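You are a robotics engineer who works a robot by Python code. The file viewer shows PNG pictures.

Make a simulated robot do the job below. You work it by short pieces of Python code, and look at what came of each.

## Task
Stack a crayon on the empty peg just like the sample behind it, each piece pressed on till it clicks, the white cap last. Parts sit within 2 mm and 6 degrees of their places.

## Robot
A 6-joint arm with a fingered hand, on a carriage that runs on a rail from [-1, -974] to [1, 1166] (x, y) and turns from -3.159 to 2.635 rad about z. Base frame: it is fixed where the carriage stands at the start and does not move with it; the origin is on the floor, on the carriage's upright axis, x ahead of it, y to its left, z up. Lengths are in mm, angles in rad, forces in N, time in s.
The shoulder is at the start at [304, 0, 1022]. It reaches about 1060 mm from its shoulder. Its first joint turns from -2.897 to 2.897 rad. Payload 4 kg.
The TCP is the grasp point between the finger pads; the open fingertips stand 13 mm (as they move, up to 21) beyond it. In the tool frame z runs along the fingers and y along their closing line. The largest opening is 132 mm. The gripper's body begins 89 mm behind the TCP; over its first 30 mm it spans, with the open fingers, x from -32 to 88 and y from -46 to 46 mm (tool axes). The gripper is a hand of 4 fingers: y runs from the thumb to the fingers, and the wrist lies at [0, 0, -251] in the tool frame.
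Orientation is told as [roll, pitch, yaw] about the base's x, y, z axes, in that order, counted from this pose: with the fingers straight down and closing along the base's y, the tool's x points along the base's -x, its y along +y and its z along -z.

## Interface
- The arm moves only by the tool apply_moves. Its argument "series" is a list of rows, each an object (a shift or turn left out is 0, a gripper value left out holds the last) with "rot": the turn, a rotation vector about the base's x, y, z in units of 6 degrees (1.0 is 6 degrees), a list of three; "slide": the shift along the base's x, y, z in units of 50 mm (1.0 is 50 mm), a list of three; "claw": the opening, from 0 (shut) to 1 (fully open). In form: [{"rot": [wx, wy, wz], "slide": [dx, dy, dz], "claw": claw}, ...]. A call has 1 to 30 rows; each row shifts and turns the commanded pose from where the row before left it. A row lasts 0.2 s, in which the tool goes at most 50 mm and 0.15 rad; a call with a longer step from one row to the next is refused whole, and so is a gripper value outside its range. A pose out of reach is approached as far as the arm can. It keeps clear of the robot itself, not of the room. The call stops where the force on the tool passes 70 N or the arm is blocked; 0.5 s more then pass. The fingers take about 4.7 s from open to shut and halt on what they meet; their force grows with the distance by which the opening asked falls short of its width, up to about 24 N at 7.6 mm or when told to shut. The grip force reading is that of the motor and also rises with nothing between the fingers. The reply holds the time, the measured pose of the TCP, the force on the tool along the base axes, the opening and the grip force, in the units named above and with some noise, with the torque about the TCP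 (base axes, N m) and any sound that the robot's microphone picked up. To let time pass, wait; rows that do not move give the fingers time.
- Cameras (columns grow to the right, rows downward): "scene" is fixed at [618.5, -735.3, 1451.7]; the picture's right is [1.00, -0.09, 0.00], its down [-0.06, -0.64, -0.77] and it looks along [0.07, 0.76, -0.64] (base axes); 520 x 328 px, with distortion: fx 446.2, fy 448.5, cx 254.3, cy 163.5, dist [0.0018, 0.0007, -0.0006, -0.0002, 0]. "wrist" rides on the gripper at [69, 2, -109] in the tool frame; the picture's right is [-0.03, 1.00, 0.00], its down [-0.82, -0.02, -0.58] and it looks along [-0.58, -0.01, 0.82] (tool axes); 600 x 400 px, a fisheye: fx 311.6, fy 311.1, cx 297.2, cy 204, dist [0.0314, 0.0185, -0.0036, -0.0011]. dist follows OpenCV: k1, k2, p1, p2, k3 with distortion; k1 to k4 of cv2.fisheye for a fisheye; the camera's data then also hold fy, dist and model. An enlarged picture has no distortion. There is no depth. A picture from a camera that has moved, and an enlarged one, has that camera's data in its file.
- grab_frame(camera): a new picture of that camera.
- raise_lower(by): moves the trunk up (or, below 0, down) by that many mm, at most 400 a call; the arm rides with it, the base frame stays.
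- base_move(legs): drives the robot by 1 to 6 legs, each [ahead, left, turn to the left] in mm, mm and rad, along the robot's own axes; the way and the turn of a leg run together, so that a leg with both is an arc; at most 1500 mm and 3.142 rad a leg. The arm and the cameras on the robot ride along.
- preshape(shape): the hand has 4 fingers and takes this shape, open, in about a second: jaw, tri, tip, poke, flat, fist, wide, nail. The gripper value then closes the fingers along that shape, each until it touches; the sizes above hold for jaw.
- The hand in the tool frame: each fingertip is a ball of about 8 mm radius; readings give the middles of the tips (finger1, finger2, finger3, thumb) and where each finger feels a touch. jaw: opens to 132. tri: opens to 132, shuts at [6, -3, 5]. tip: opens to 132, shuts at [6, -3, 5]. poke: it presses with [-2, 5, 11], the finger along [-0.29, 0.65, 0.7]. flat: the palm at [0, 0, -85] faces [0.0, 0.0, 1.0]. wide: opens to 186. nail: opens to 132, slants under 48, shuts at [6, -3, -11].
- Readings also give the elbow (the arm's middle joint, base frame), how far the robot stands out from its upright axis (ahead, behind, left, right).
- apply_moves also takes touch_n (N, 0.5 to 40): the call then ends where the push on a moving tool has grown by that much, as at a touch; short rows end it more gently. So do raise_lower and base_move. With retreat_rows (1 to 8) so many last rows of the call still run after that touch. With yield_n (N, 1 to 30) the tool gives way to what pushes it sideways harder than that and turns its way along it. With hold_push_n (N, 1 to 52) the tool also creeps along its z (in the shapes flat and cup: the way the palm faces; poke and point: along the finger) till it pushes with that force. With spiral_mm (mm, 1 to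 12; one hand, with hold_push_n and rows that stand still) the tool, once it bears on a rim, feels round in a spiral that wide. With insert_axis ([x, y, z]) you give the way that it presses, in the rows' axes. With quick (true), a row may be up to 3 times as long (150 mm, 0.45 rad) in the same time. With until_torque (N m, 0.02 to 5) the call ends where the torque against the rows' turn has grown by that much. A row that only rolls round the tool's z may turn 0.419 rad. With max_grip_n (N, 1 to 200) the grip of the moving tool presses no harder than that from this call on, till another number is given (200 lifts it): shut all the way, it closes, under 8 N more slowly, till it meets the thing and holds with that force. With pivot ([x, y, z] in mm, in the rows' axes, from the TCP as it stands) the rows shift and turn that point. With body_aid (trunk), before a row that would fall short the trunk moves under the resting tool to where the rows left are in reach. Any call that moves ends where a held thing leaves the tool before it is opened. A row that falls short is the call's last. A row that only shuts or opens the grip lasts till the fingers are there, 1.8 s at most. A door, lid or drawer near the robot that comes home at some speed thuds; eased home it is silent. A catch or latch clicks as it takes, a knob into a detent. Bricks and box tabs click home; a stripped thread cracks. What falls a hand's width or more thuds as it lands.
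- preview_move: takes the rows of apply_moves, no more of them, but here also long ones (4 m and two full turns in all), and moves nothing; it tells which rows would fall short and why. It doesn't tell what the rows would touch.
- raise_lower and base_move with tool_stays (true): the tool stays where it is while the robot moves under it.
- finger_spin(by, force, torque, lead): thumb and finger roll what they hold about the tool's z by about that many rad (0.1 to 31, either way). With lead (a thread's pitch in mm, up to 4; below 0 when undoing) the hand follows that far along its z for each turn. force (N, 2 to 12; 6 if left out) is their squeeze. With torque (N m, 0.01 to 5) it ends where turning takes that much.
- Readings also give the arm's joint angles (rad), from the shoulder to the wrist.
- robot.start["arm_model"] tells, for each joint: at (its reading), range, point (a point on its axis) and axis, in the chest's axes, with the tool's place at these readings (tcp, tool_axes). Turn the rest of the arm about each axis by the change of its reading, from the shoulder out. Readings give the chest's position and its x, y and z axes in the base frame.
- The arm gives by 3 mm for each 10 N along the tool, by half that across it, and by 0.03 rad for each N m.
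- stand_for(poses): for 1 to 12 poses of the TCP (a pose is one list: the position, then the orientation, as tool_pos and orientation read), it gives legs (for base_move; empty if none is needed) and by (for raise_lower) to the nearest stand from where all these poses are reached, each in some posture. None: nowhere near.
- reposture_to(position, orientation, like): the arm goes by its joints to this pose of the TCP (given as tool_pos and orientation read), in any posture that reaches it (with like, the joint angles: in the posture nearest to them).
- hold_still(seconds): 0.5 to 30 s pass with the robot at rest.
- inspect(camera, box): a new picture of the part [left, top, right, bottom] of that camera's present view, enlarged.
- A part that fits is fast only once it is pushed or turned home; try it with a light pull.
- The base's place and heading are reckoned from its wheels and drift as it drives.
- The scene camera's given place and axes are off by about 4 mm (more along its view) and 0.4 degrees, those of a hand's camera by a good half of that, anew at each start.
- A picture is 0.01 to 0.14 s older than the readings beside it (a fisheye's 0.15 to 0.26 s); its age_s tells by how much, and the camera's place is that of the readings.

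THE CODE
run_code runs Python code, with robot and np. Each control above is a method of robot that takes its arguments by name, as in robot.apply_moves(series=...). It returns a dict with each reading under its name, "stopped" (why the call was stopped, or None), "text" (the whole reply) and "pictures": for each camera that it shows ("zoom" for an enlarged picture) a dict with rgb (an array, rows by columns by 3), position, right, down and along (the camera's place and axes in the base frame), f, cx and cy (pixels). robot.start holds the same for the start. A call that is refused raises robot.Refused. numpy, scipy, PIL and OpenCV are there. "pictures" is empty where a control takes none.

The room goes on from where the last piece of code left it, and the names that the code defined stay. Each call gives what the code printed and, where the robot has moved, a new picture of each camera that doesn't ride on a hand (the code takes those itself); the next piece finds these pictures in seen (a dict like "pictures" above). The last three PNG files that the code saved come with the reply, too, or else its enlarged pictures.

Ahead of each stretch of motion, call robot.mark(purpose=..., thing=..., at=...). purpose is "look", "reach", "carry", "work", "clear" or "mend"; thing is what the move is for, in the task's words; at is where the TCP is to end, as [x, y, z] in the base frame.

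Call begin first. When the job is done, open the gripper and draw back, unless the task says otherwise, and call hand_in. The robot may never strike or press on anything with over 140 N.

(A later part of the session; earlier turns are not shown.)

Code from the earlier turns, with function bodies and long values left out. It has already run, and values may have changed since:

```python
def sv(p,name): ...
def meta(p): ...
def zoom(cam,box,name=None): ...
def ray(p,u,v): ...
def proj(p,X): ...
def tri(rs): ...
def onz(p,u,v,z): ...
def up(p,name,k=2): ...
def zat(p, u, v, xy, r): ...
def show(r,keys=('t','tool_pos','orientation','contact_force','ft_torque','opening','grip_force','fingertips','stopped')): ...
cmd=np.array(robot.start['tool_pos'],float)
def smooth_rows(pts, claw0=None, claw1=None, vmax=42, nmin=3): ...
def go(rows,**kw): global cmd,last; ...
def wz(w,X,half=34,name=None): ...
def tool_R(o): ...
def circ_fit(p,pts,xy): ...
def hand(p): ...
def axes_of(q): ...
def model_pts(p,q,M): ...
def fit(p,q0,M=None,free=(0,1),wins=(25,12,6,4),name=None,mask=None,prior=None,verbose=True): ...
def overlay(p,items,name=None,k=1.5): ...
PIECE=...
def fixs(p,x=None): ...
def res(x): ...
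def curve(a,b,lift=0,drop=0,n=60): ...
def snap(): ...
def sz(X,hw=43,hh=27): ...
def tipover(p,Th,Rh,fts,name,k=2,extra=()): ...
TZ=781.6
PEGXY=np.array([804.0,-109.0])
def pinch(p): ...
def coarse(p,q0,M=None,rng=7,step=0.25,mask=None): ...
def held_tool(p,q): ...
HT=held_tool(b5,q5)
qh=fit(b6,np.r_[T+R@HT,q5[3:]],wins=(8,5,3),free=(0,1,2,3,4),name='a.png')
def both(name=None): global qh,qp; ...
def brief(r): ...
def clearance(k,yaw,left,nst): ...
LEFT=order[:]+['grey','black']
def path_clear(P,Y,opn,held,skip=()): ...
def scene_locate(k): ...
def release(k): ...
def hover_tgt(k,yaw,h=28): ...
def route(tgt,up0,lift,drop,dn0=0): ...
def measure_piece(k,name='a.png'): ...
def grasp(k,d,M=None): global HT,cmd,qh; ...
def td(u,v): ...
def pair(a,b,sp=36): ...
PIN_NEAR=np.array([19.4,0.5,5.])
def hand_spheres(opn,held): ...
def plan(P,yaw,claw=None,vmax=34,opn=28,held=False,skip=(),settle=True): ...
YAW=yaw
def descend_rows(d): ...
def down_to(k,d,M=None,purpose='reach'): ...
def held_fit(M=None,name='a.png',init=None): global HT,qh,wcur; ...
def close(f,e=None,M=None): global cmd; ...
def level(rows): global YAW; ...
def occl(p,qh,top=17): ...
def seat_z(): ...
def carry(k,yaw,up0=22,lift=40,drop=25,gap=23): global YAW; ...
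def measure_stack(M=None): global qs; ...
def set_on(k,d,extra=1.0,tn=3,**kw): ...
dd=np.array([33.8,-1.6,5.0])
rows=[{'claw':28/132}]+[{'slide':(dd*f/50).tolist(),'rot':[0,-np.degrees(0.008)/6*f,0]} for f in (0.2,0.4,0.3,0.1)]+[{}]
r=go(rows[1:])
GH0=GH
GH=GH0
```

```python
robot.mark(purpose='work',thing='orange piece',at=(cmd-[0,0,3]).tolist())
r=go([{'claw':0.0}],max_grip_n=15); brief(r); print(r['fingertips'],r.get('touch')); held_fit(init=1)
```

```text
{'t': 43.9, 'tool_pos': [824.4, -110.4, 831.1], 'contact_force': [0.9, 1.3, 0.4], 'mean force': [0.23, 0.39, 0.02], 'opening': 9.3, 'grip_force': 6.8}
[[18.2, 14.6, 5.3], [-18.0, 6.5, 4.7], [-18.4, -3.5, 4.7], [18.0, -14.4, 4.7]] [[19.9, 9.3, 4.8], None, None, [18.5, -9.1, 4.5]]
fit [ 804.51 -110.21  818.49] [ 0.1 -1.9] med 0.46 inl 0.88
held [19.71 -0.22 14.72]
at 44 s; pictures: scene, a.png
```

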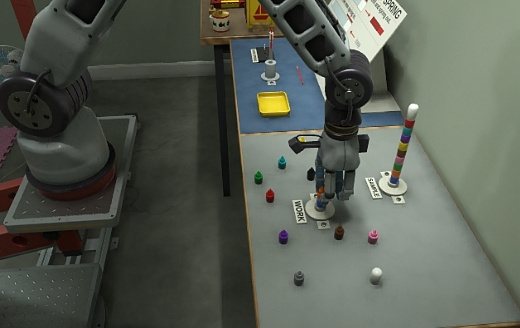

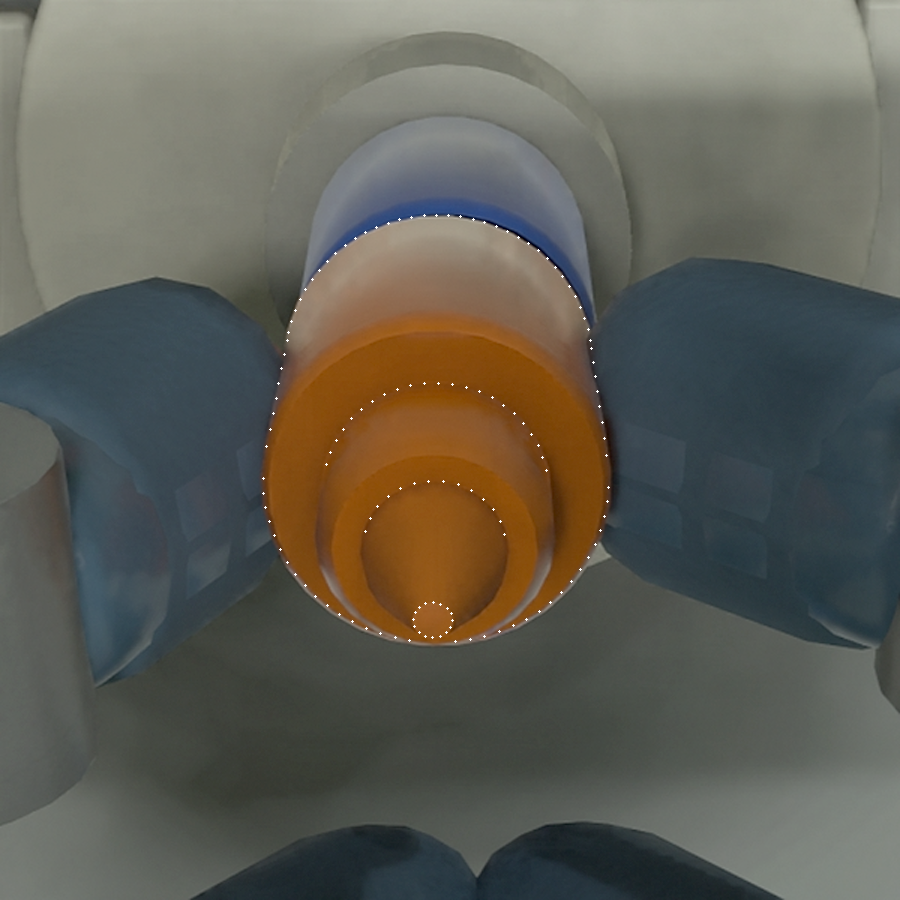

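```python
def brief(r):
    print({k:r.get(k) for k in ('t','tool_pos','contact_force','mean force','opening','grip_force','stopped') if r.get(k) is not None},[l for l in r['text'].split('\n') if 'heard' in l])
r=go([{'slide':[0,0,-1.2/50]}]*3+[{},{}],touch_n=9); brief(r); print(r['fingertips'],r.get('touch')); held_fit(init=1)
```

```text
{'t': 45.1, 'tool_pos': [825.0, -110.2, 829.5], 'contact_force': [2.4, 1.4, 2.0], 'mean force': [2.79, 2.05, 1.86], 'opening': 9.6, 'grip_force': 14.8} ['heard: snap']
[[18.2, 14.6, 5.3], [-18.3, 6.8, 3.6], [-18.1, -4.3, 4.5], [18.2, -13.7, 3.9]] [[20.1, 9.0, 5.0], None, None, [19.8, -8.9, 4.7]]
fit [ 804.7  -109.91  816.34] [ 0.3 -0.4] med 0.45 inl 0.92
held [19.85  0.12 13.64]
at 45 s; pictures: scene, a.png
```

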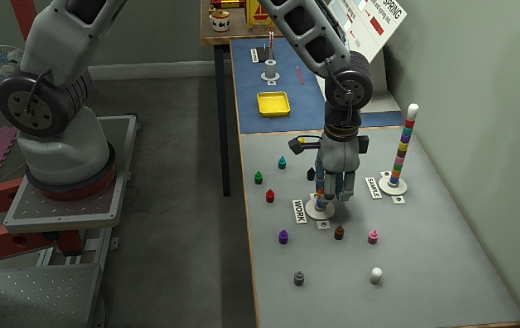

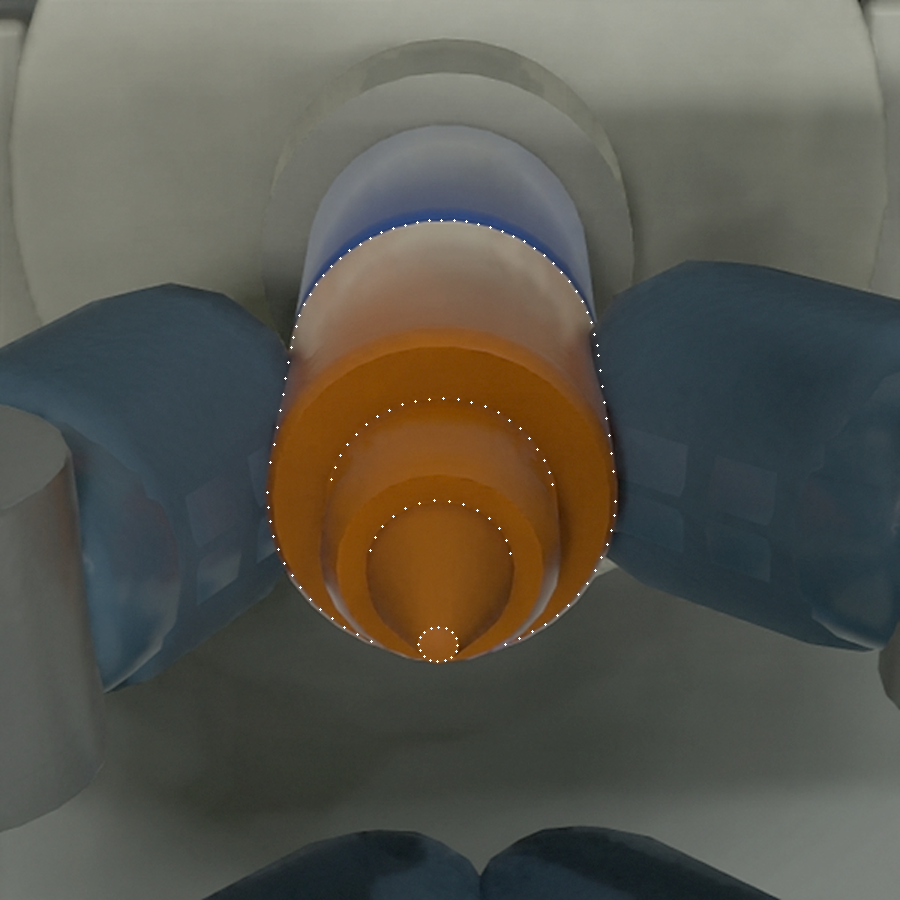

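```python
robot.mark(purpose='work',thing='orange piece',at=(cmd+[0,0,2.4]).tolist())
r=go([{'slide':[0,0,1.4/50]},{'slide':[0,0,1.0/50]}],yield_n=1.0); print(r['text']); held_fit(init=1)
s=sz(np.r_[PEGXY,seat_z()+10]); up(s,'b.png')
```

```text
t: 45.9
tool_pos: [825.4, -110.1, 829.8]
orientation: [0.002, 0.004, -0.002]
contact_force: [2.3, 0.0, -0.3]
ft_torque: [0.01, -0.05, -0.06]
opening: 9.6
grip_force: 15.2
shape: tri
fingertips: [[18.2, 14.6, 5.3], [-18.5, 6.5, 3.6], [-18.1, -4.3, 4.5], [18.2, -13.7, 3.9]]
touch: [[19.7, 8.8, 5.4], -, -, [20.3, -9.0, 3.4]]
joint angles: [0.208, 0.59, 0.0, 1.885, 0.0, 0.672, -1.777]
elbow: [567.1, -55.0, 1353.7]
joints allow a turn about the tool's z of: [4.712, -1.222]
trunk travel left (down, up): [-337.0, 291.0]
robot x, y, heading: [1.5, -0.0, 0.003]
stands out: [883.0, 300.0, 1396.0, 1204.0]
chest position: [304.6, 0.7, 1021.8]
chest axes: [[1.0, 0.0, -0.0001], [0.0, 1.0, 0.0], [0.0001, 0.0, 1.0]]
fit [ 804.97 -110.23  817.77] [ 0.1 -0.5] med 0.47 inl 0.89
held [ 2.022e+01 -2.000e-02  1.397e+01]
at 46 s; pictures: scene, a.png, b.png
```

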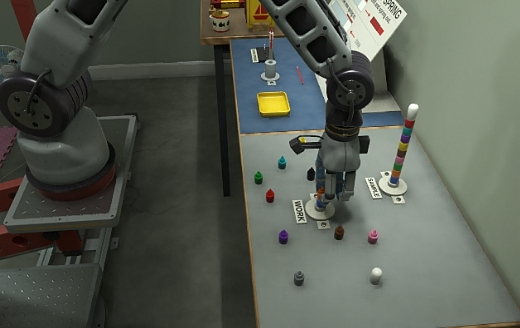

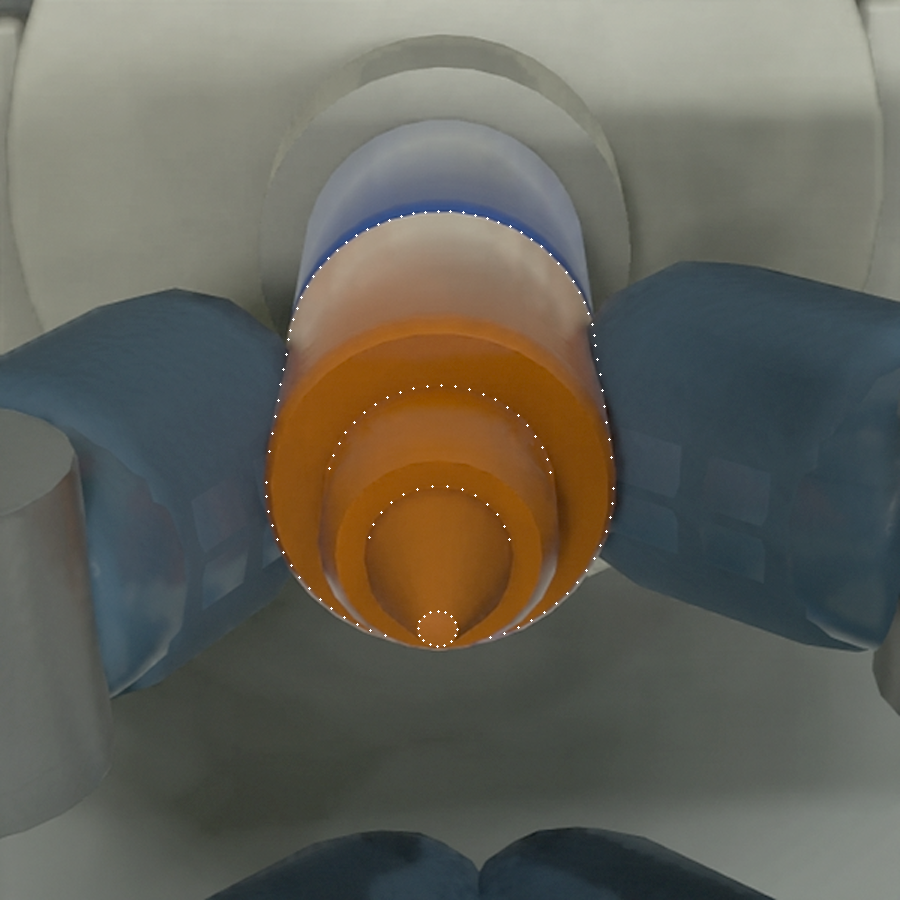

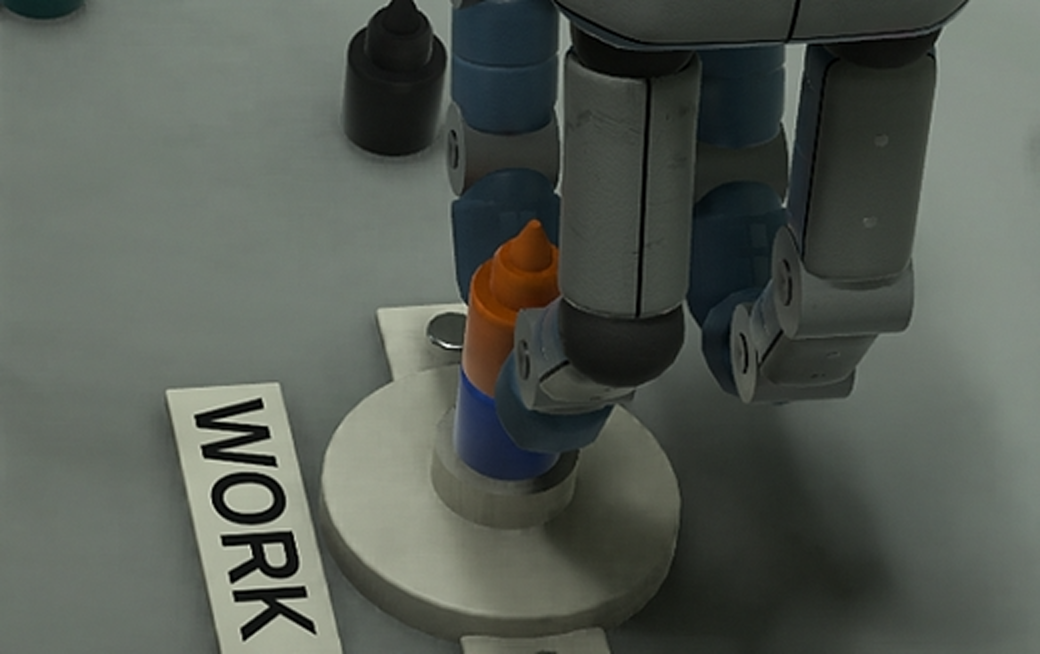

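```python
r=go([{'slide':[-0.3/50,0,1.2/50]},{},{}]); brief(r); print(r.get('touch')); held_fit(init=1)
s=sz(np.r_[PEGXY,seat_z()+10]); up(s,'b.png')
```

```text
{'t': 46.6, 'tool_pos': [825.7, -110.1, 831.2], 'contact_force': [4.3, 0.1, 0.2], 'mean force': [3.51, 0.81, -0.33], 'opening': 9.7, 'grip_force': 14.9} []
[[20.4, 8.8, 5.3], None, None, [20.4, -8.6, 4.1]]
fit [ 804.86 -110.25  817.73] [ 0.1 -0.5] med 0.47 inl 0.9
held [20.27 -0.16 14.5 ]
at 47 s; pictures: scene, a.png, b.png
```

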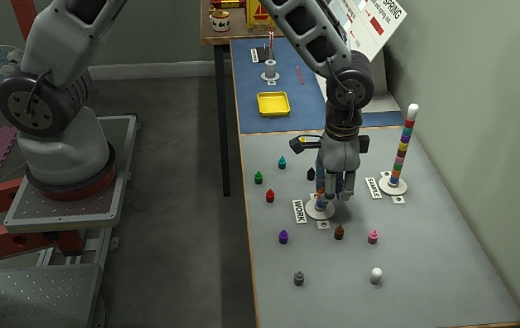

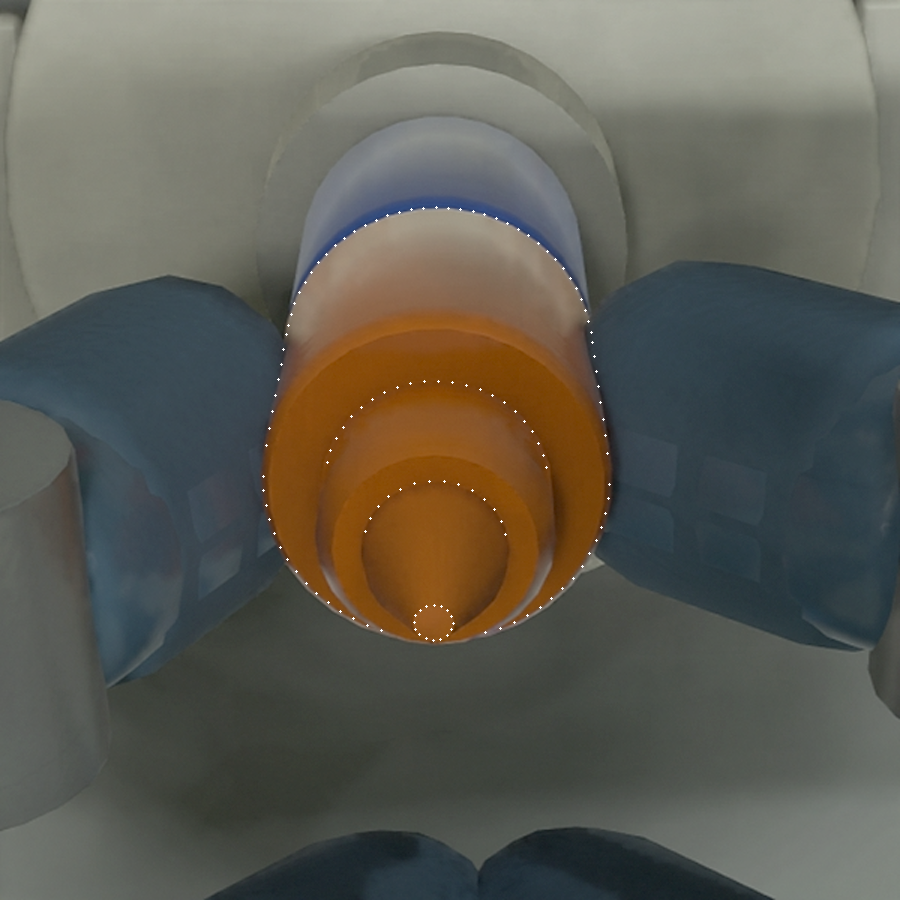

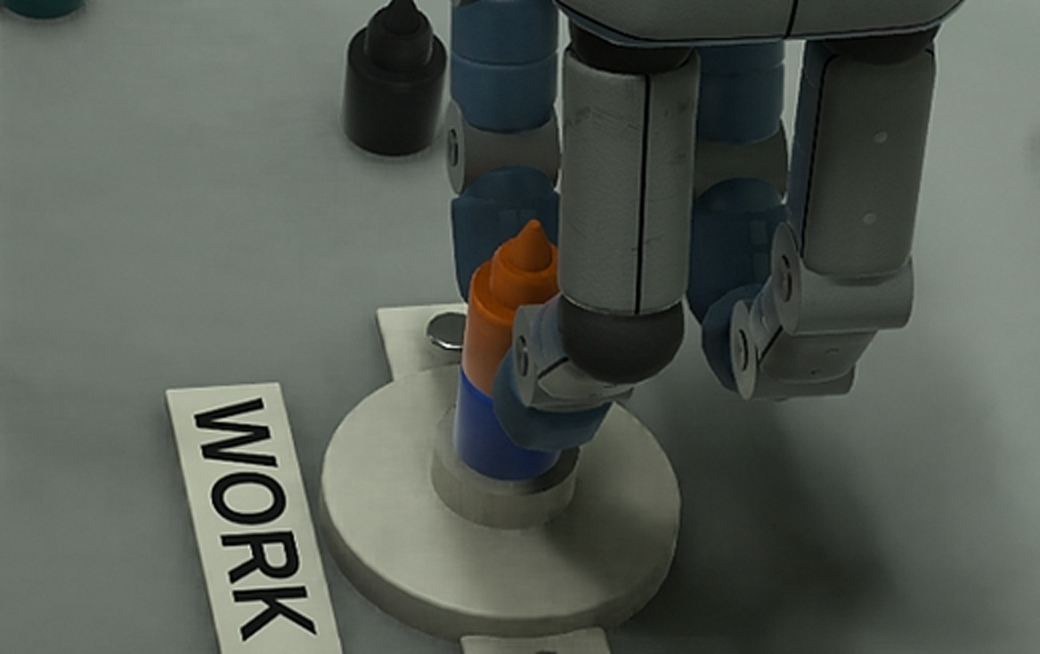

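```python
PIN_NEAR=np.array([18.7,0.4,5.]); PIN=PIN_NEAR; PEGXY=np.array([804.4,-109.8]); GH=13.0
def goto_piece(k,yaw=0.0,up0=24,lift=36,drop=25,dn0=0,M=None,vmax=34):
    global YAW,cmd
    cmd=np.array(last['tool_pos'],float); YAW=last['orientation'][2]
    tgt=hover_tgt(k,yaw)
    rows=level(plan(route(tgt,up0,lift,drop,dn0),yaw,vmax=vmax,opn=29))
    c=plan.c; assert c['stack'].min()>1.5 and c['stack'][14:].min()>7 and min(v.min() for kk,v in c.items() if kk!='stack')>5
    robot.mark(purpose='reach',thing=k+(' cap' if k=='white' else ' piece'),at=(tgt-[0,0,28]).tolist())
    r=go(rows); YAW=yaw; show(r)
release('orange piece'); NST=2
assert scene_locate('green')
goto_piece('green')
d,good=measure_piece('green')
if good: e,touched,good=down_to('green',d+[0,0,0.3])
s=sz(np.r_[PEGXY,TZ+35]); overlay(s,[(np.r_[PEGXY,seat_z()-18],PIECE)],'b.png',k=2);
```

```text
{'t': 48.3, 'tool_pos': [823.4, -108.9, 831.6], 'contact_force': [0.0, -0.1, 0.3], 'mean force': [0.95, 0.12, -0.84], 'opening': 28.9, 'grip_force': 0.2} []
[[17.6, 22.2, 4.9], [-18.1, 22.5, 5.0], [-17.9, -21.9, 4.2], [17.9, -23.5, 5.4]] None
scene green [0.1 0.7 0. ] [0.05 0.95]
8 rows; clear: {'green': 10.8, 'teal': 19.5, 'red': 22.1, 'stack': 3.1, 'disc': 27.5} stack [3, 3, 4, 6, 10, 11, 5, 9, 21, 33, 45, 56, 68, 74, 79, 79, 80]
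{'t': 50.3, 'tool_pos': [706.2, -10.6, 826.5], 'orientation': [-0.006, 0.001, 0.001], 'contact_force': [0.5, 0.2, -0.8], 'ft_torque': [0.01, -0.01, 0.01], 'opening': 28.9, 'grip_force': 0.1, 'fingertips': [[17.6, 22.2, 4.9], [-18.1, 22.5, 5.0], [-17.7, -22.5, 5.0], [17.9, -23.5, 5.4]], 'stopped': None}
fit [688.3  -10.76 780.58] [0. 0.] med 0.45 inl 0.91
to grasp [  0.1   -0.98 -29.65] cmd-hand [-0.9  0.4 -1.8] True
{'t': 52.0, 'tool_pos': [707.4, -11.7, 798.1], 'contact_force': [0.9, -0.4, -0.1], 'opening': 28.9, 'grip_force': 0.0} []
fit [687.2  -11.49 780.68] [0. 0.] med 0.5 inl 0.97
residual [-0.04 -0.16 -0.18] tool [18.7   0.33 18.18]
at 52 s; pictures: scene, a.png, b.png
```

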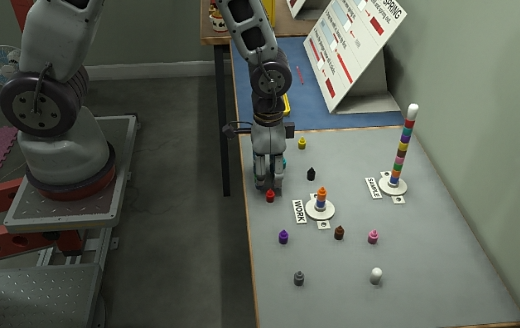

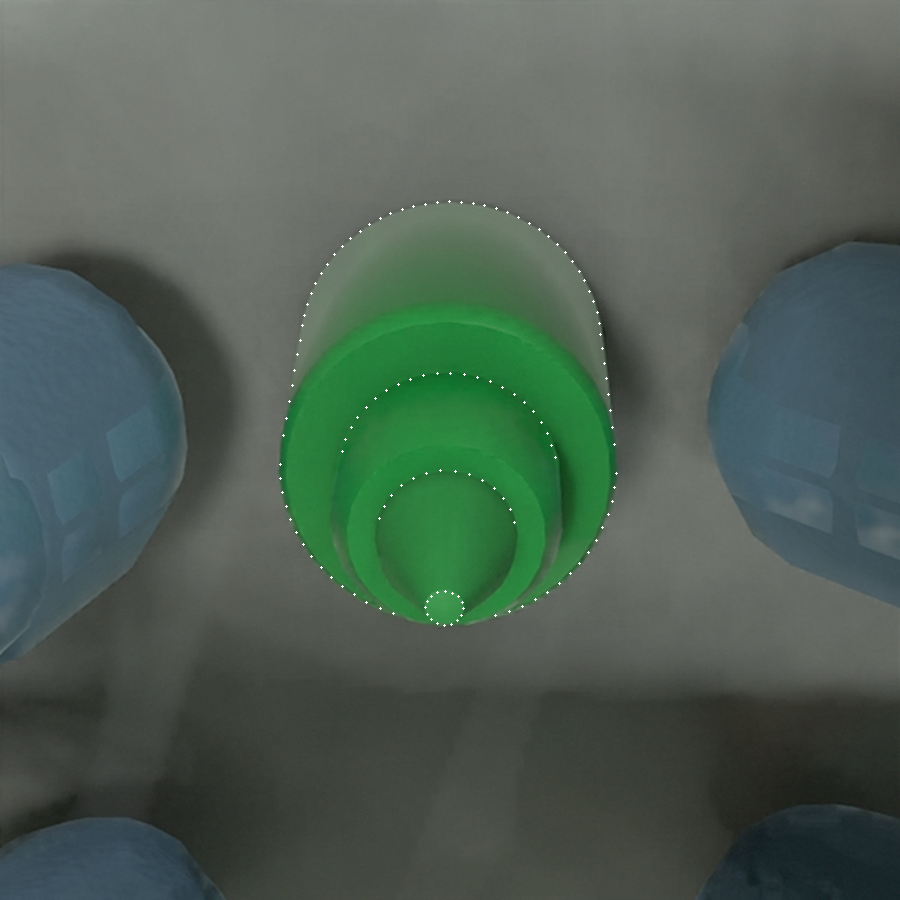

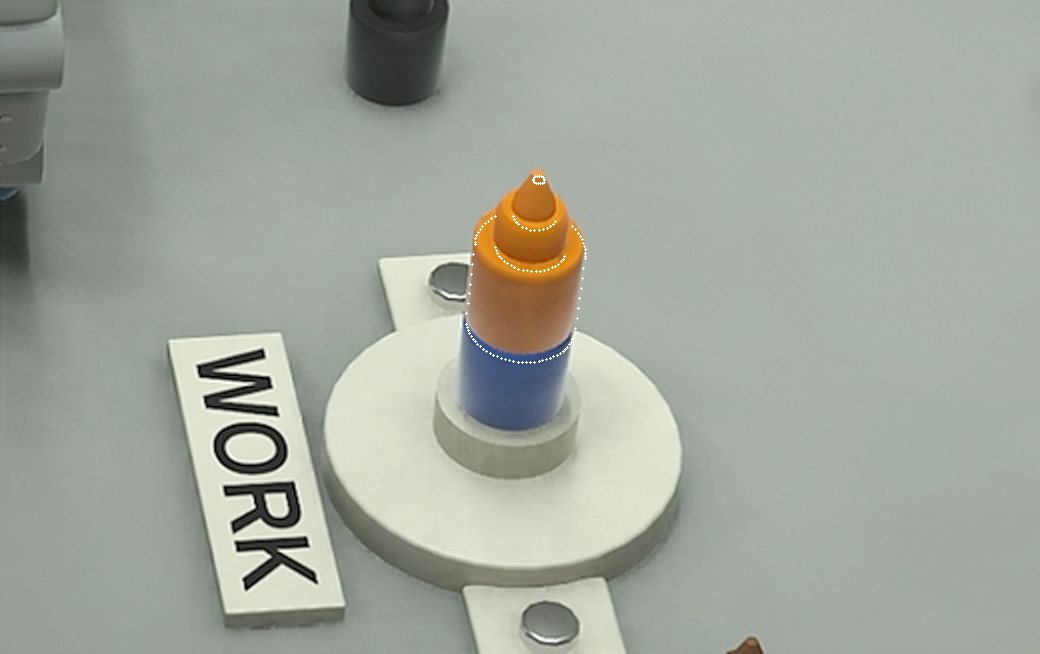

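```python
print(close(13))
```

```text
{'t': 53.9, 'tool_pos': [707.5, -11.7, 798.3], 'contact_force': [-0.8, -0.3, -0.2], 'mean force': [-0.06, 0.08, 0.2], 'opening': 8.9, 'grip_force': 13.0} []
[[17.6, 14.3, 5.2], [-18.2, 4.3, 4.3], [-17.9, -5.0, 4.1], [18.9, -14.1, 5.1]] [[18.9, 8.9, 5.4], None, None, [16.5, -8.2, 5.3]]
fit [687.06 -11.35 782.01] [ 0.4 -0.3] med 0.46 inl 0.92
held [18.91  0.46 16.97]
True
at 54 s; pictures: scene, a.png
```

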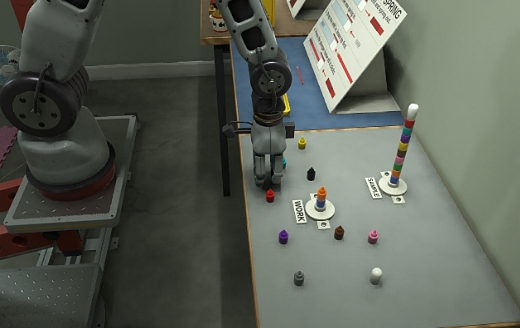

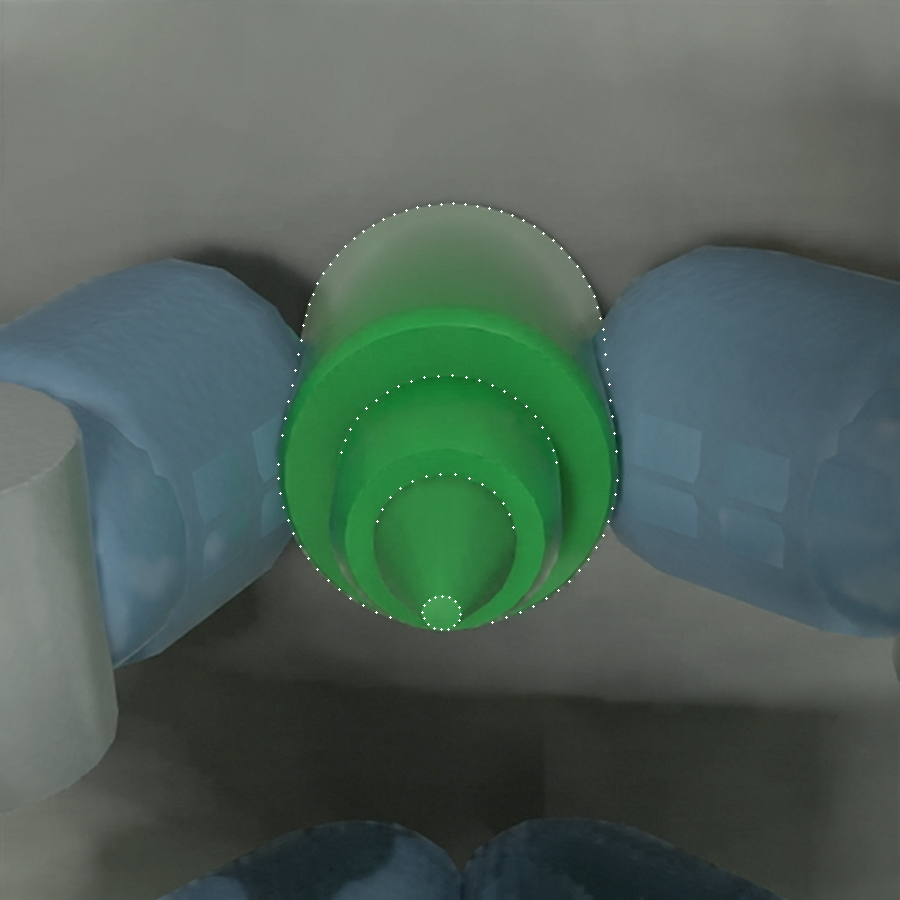

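```python
LEFT.remove('green')
carry('green',0.0,up0=30,lift=55,drop=25)
d=measure_stack()
```

```text
9 rows; clear: {'teal': 13.4, 'red': 16.0, 'stack': 5.0} stack [78, 79, 79, 81, 85, 82, 78, 69, 61, 50, 41, 31, 25, 22, 22, 16, 11, 8, 5]
{'t': 56.0, 'tool_pos': [822.5, -109.0, 874.2], 'orientation': [0.003, 0.005, 0.002], 'contact_force': [-0.6, 0.3, 0.4], 'ft_torque': [-0.01, -0.02, 0.0], 'opening': 8.9, 'grip_force': 13.4, 'fingertips': [[17.6, 14.3, 5.2], [-18.2, 4.3, 4.3], [-17.9, -5.0, 4.1], [18.9, -14.1, 5.1]], 'stopped': None}
[[18.5, 8.6, 4.7], None, None, [17.3, -8.6, 4.8]]
fit [ 804.88 -109.23  858.3 ] [ 0.8 -0. ] med 0.35 inl 0.9
held [18.58  0.41 17.7 ]
fit [ 804.8  -109.78  817.4 ] [0. 0.] med 1.03 inl 0.46
fit [ 803.8  -109.68  821.12] [0. 0.] med 0.94 inl 0.52
to seat [ -1.08  -0.45 -19.18]  fixed z: [ -0.08  -0.55 -22.9 ]
at 56 s; pictures: scene, a.png, b.png
```

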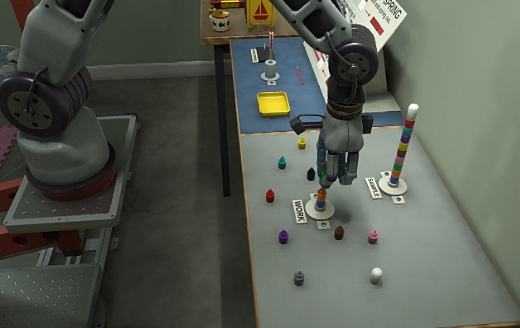

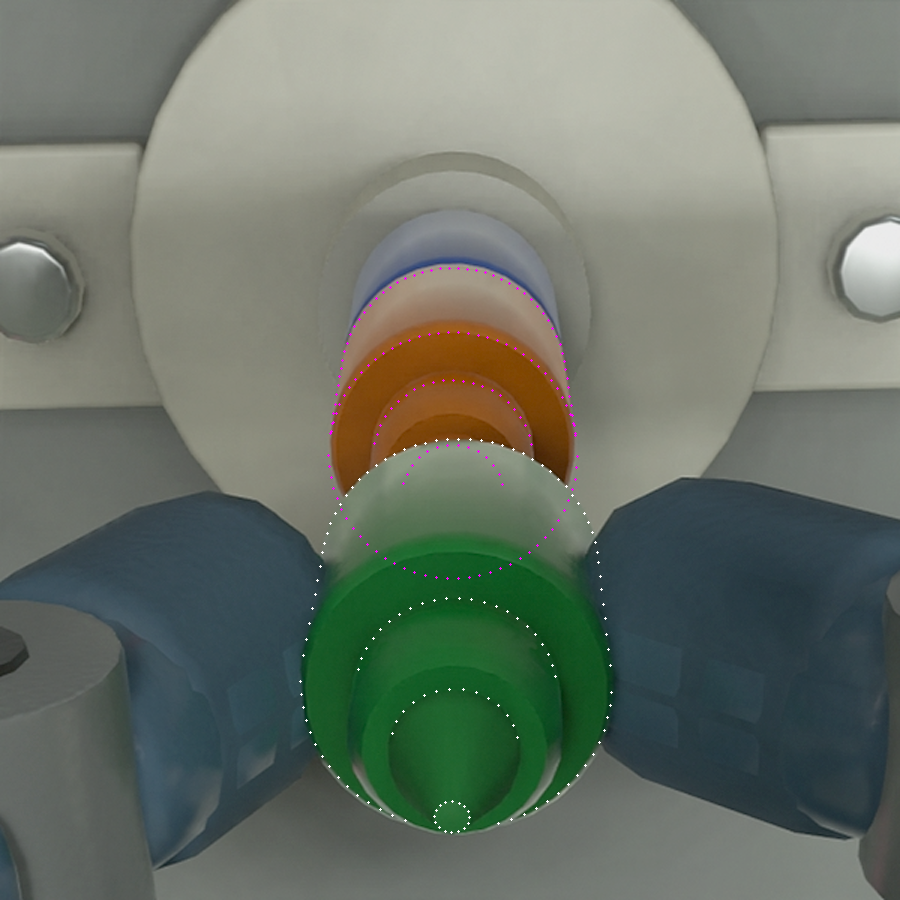

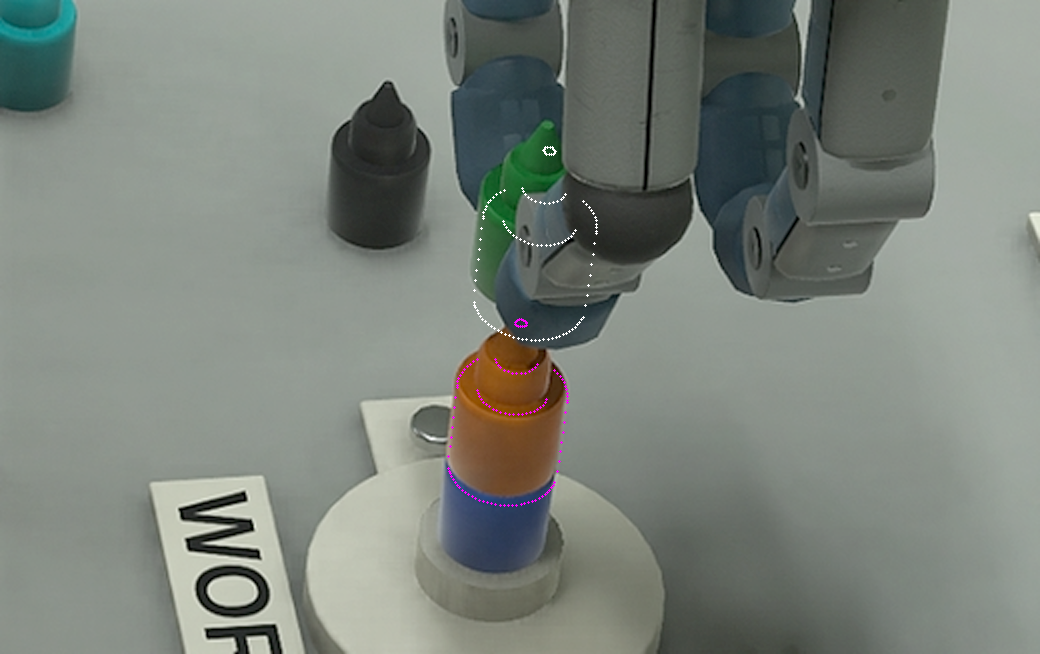

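```python
TOP=dict(circ=[(0.0,9.0,'near'),(17.6,9.0,'far'),(18,5.8,'near'),(25,3.5,'near')],side=[(1,17,9.0)],solid=[])
DISC=dict(circ=[(7.5,30,'all'),(8,12,'near'),(16,12,'near')],side=[],solid=[])
def occl_f(p,T,R):
    o=p['position']
    sph=[(T+R@np.array([19.3,-(14+y),z]),rr) for y,z,rr in ((1,5,10),(6,-1,10),(11,-7,10),(15,-14,10),(19,-22,10),(22,-30,11),(20,-40,11),(18,-50,11),(16,-60,11),(14,-72,11))]
    def m(X,U):
        d=X-o; d=d/np.linalg.norm(d,axis=-1,keepdims=True); ok=np.ones(X.shape[:-1],bool)
        for c,rr in sph: ok&=np.linalg.norm(np.cross(d,c-o),axis=-1)>rr
        return ok
    return m
def measure_stack(M=None):
    global qs
    ok=held_fit(M,init=1,name=None); w=wcur
    X=np.r_[PEGXY,seat_z()-18]
    pd=wz(w,np.r_[PEGXY,TZ+8],half=float(np.clip(36*311/(w['position'][2]-TZ),40,80))); mk=occl(pd,qh)
    D=dict(DISC,solid=[(18+18*i,36+18*i,9.5,9.5) for i in range(NST)])
    qd=fit(pd,coarse(pd,np.r_[PEGXY,TZ],D,rng=4,mask=mk),D,wins=(6,4,3),free=(0,1,2),mask=mk)
    X2=X+[0,0,0.6*np.clip(qd[2]-TZ,-2.5,2.5)]
    p=wz(w,X+[0,0,24],half=62); mk=occl(p,qh)
    q=coarse(p,X2,TOP,rng=4,mask=mk); qs=fit(p,q,TOP,wins=(4,3,2),free=(0,1),mask=mk); q3=fit(p,qs,TOP,wins=(4,3,2),free=(0,1,2),mask=mk)
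    overlay(p,[(qh,M or PIECE),(qs,TOP)],'a.png')
    d=qs[:3]+[0,0,18]-qh[:3]; print('to seat',d.round(2),' free z:',(q3[:3]+[0,0,18]-qh[:3]).round(2))
    s=sz(X+[0,0,32]); T,R=hand(w)
    a=fit(s,coarse(s,qs,rng=4,mask=occl_f(s,T,R)),wins=(4,3,2),free=(0,1),mask=occl_f(s,T,R),verbose=False); sh=a[:3]-qs[:3]; mk=occl_f(s,T+sh,R)
    b=fit(s,np.r_[qh[:3]+sh,qh[3:]],M,wins=(6,4,3,2),free=(0,2),mask=mk,verbose=False); ds=a[:3]+[0,0,18]-b[:3]; print('scene says',ds.round(2),np.round(fit.q,2))
    overlay(s,[(b,M or PIECE),(a,PIECE)],'b.png',k=2)
    return d,ds
d,ds=measure_stack()
```

```text
fit [ 804.88 -109.23  858.3 ] [ 0.8 -0. ] med 0.37 inl 0.89
held [18.58  0.41 17.7 ]
fit [ 804.43 -109.67  780.22] [0. 0.] med 0.6 inl 0.58
fit [ 804.48 -109.71  816.57] [0. 0.] med 0.43 inl 0.66
fit [ 804.74 -109.74  815.6 ] [0. 0.] med 0.45 inl 0.66
to seat [ -0.4   -0.48 -23.72]  free z: [ -0.15  -0.51 -24.69]
scene says [ -0.79  -0.48 -23.52] [0.04 0.34]
at 56 s; pictures: a.png, b.png
```

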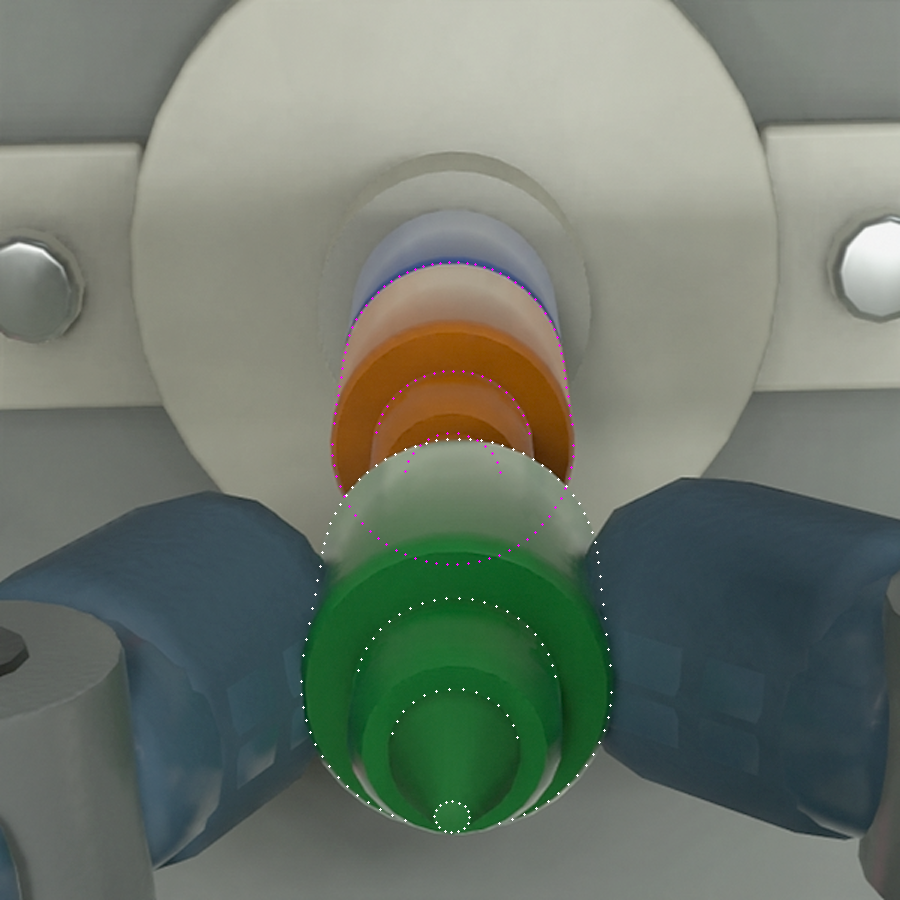

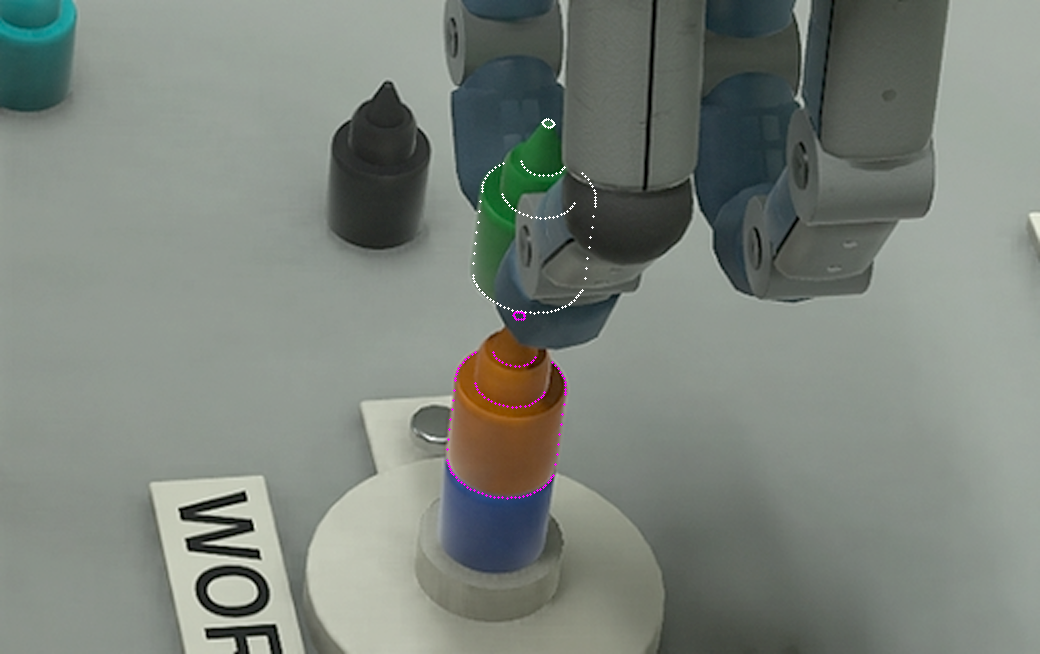

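```python
r=set_on('green',0.6*d+0.4*ds,extra=3.0,tn=5)
held_fit(init=1); s=sz(np.r_[PEGXY,seat_z()+10]); up(s,'b.png')
```

```text
{'t': 58.2, 'tool_pos': [823.6, -111.0, 850.3], 'contact_force': [0.4, 0.7, 2.5], 'opening': 9.7, 'grip_force': 13.0, 'stopped': "stopped in row 7: the force on the tool changed by as much as was asked; the commanded pose now lies on the row's line, as far along as the tool got"} ['heard: snap']
[[19.3, 9.3, 5.0], None, None, [16.6, -8.3, 4.8]]
fit [ 805.21 -110.93  833.96] [ 0.4 -0. ] med 0.41 inl 0.84
held [18.63  0.67 17.18]
at 58 s; pictures: scene, a.png, b.png
```

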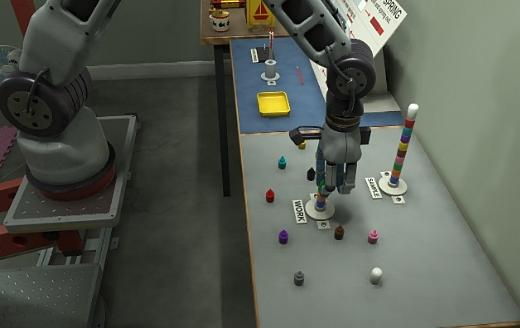

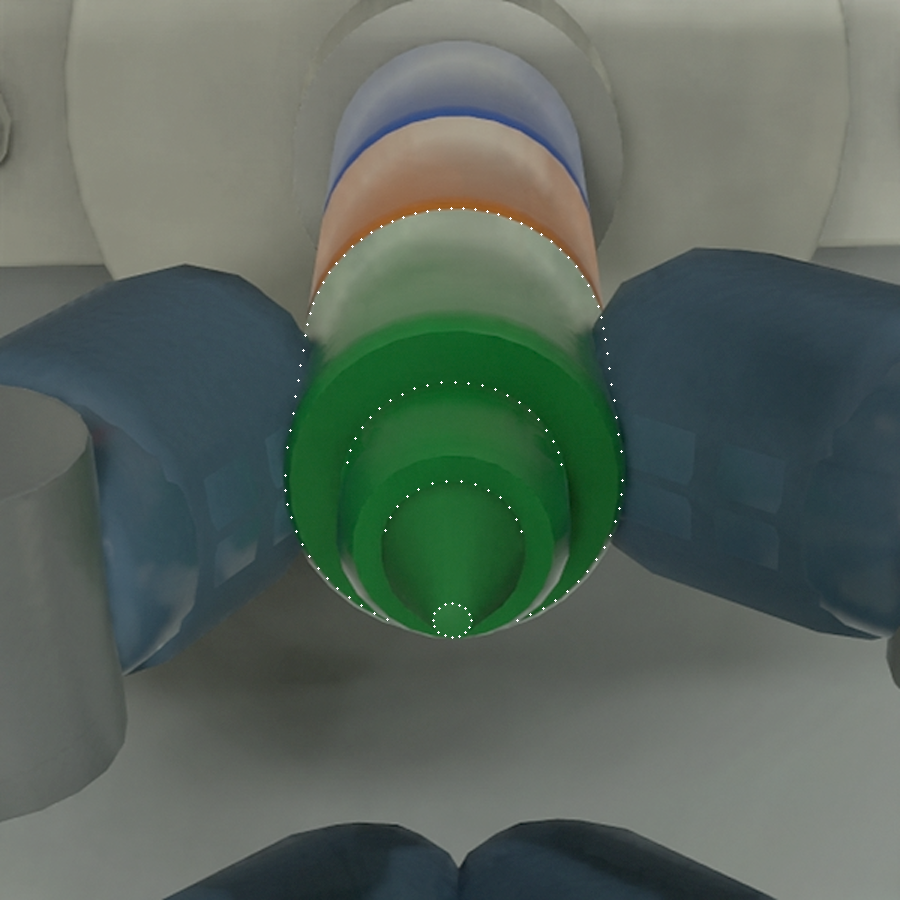

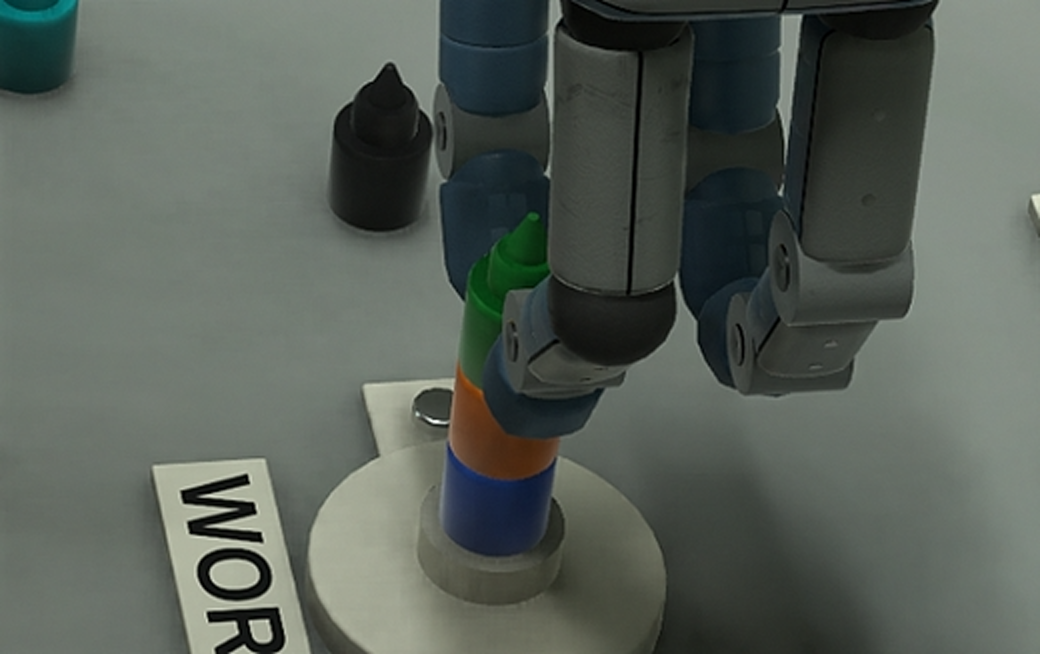

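```python
def level(rows):
    z=tool_R(last['orientation'])[:,2]; rv=0.4*np.cross(z,[0,0,-1.])
    for rw in rows[1:3]: rw['rot']=(np.array(rw.get('rot',[0,0,0]))+np.degrees(rv)/6/2).tolist()
    return rows
def pull(k,M=None):
    nm=k+(' cap' if k=='white' else ' piece'); dz=float(np.clip(1.4+0.55*last['contact_force'][2],1.4,4.2)); z0=HT[2]
    robot.mark(purpose='work',thing=nm,at=(cmd+[0,0,dz]).tolist())
    r=go([{'slide':[0,0,dz*0.6/50]},{'slide':[0,0,dz*0.4/50]},{},{}]); brief(r); held_fit(M,init=1,name='c.png'); print('hand rose on it by',round(HT[2]-z0,2))
    return r
r=pull('green')
assert 'heard' not in r['text'] and r['mean force'][2]<-0.4
release('green piece'); NST=3
assert scene_locate('pink')
goto_piece('pink',up0=26,lift=42,drop=45)
d,good=measure_piece('pink')
if good: e,touched,good=down_to('pink',d+[0,0,0.1])
```

```text
{'t': 59.0, 'tool_pos': [822.4, -110.3, 852.2], 'contact_force': [-0.2, 1.1, -3.5], 'mean force': [0.44, 1.35, -3.25], 'opening': 9.6, 'grip_force': 12.7} []
fit [ 803.66 -110.34  835.13] [ 0.4 -0.1] med 0.44 inl 0.88
held [18.61  0.75 18.16]
hand rose on it by 0.98
{'t': 60.6, 'tool_pos': [822.0, -111.3, 853.7], 'contact_force': [-0.3, 0.2, -0.3], 'mean force': [0.15, 0.39, -0.74], 'opening': 27.8, 'grip_force': 0.2} []
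[[18.4, 22.9, 4.7], [-18.2, 21.6, 5.2], [-19.0, -21.7, 4.6], [17.9, -22.0, 5.4]] None
scene pink [ 0.5 -0.4  0. ] [0.14 0.94]
8 rows; clear: {'pink': 10.8, 'stack': 2.6} stack [3, 3, 5, 9, 14, 12, 19, 26, 36, 45, 54, 60, 68, 69, 71, 71, 69]
{'t': 62.7, 'tool_pos': [909.8, -195.4, 827.2], 'orientation': [0.003, 0.002, 0.001], 'contact_force': [0.6, -0.4, -0.5], 'ft_torque': [0.01, 0.03, -0.03], 'opening': 27.8, 'grip_force': 0.0, 'fingertips': [[18.0, 21.4, 5.0], [-18.2, 21.6, 5.2], [-19.0, -21.7, 4.6], [18.0, -21.2, 5.8]], 'stopped': None}
fit [ 889.23 -195.13  780.6 ] [0. 0.] med 0.5 inl 0.99
to grasp [ -0.65   0.04 -28.65] cmd-hand [-1.  -0.4 -0.8] True
{'t': 64.4, 'tool_pos': [907.6, -196.3, 798.4], 'contact_force': [0.5, -0.5, 0.0], 'opening': 27.8, 'grip_force': 0.0} []
fit [ 888.24 -196.55  780.62] [0. 0.] med 0.49 inl 0.9
residual [ 0.03 -0.18  0.51] tool [18.65  0.19 17.49]
at 64 s; pictures: scene, c.png, a.png
```

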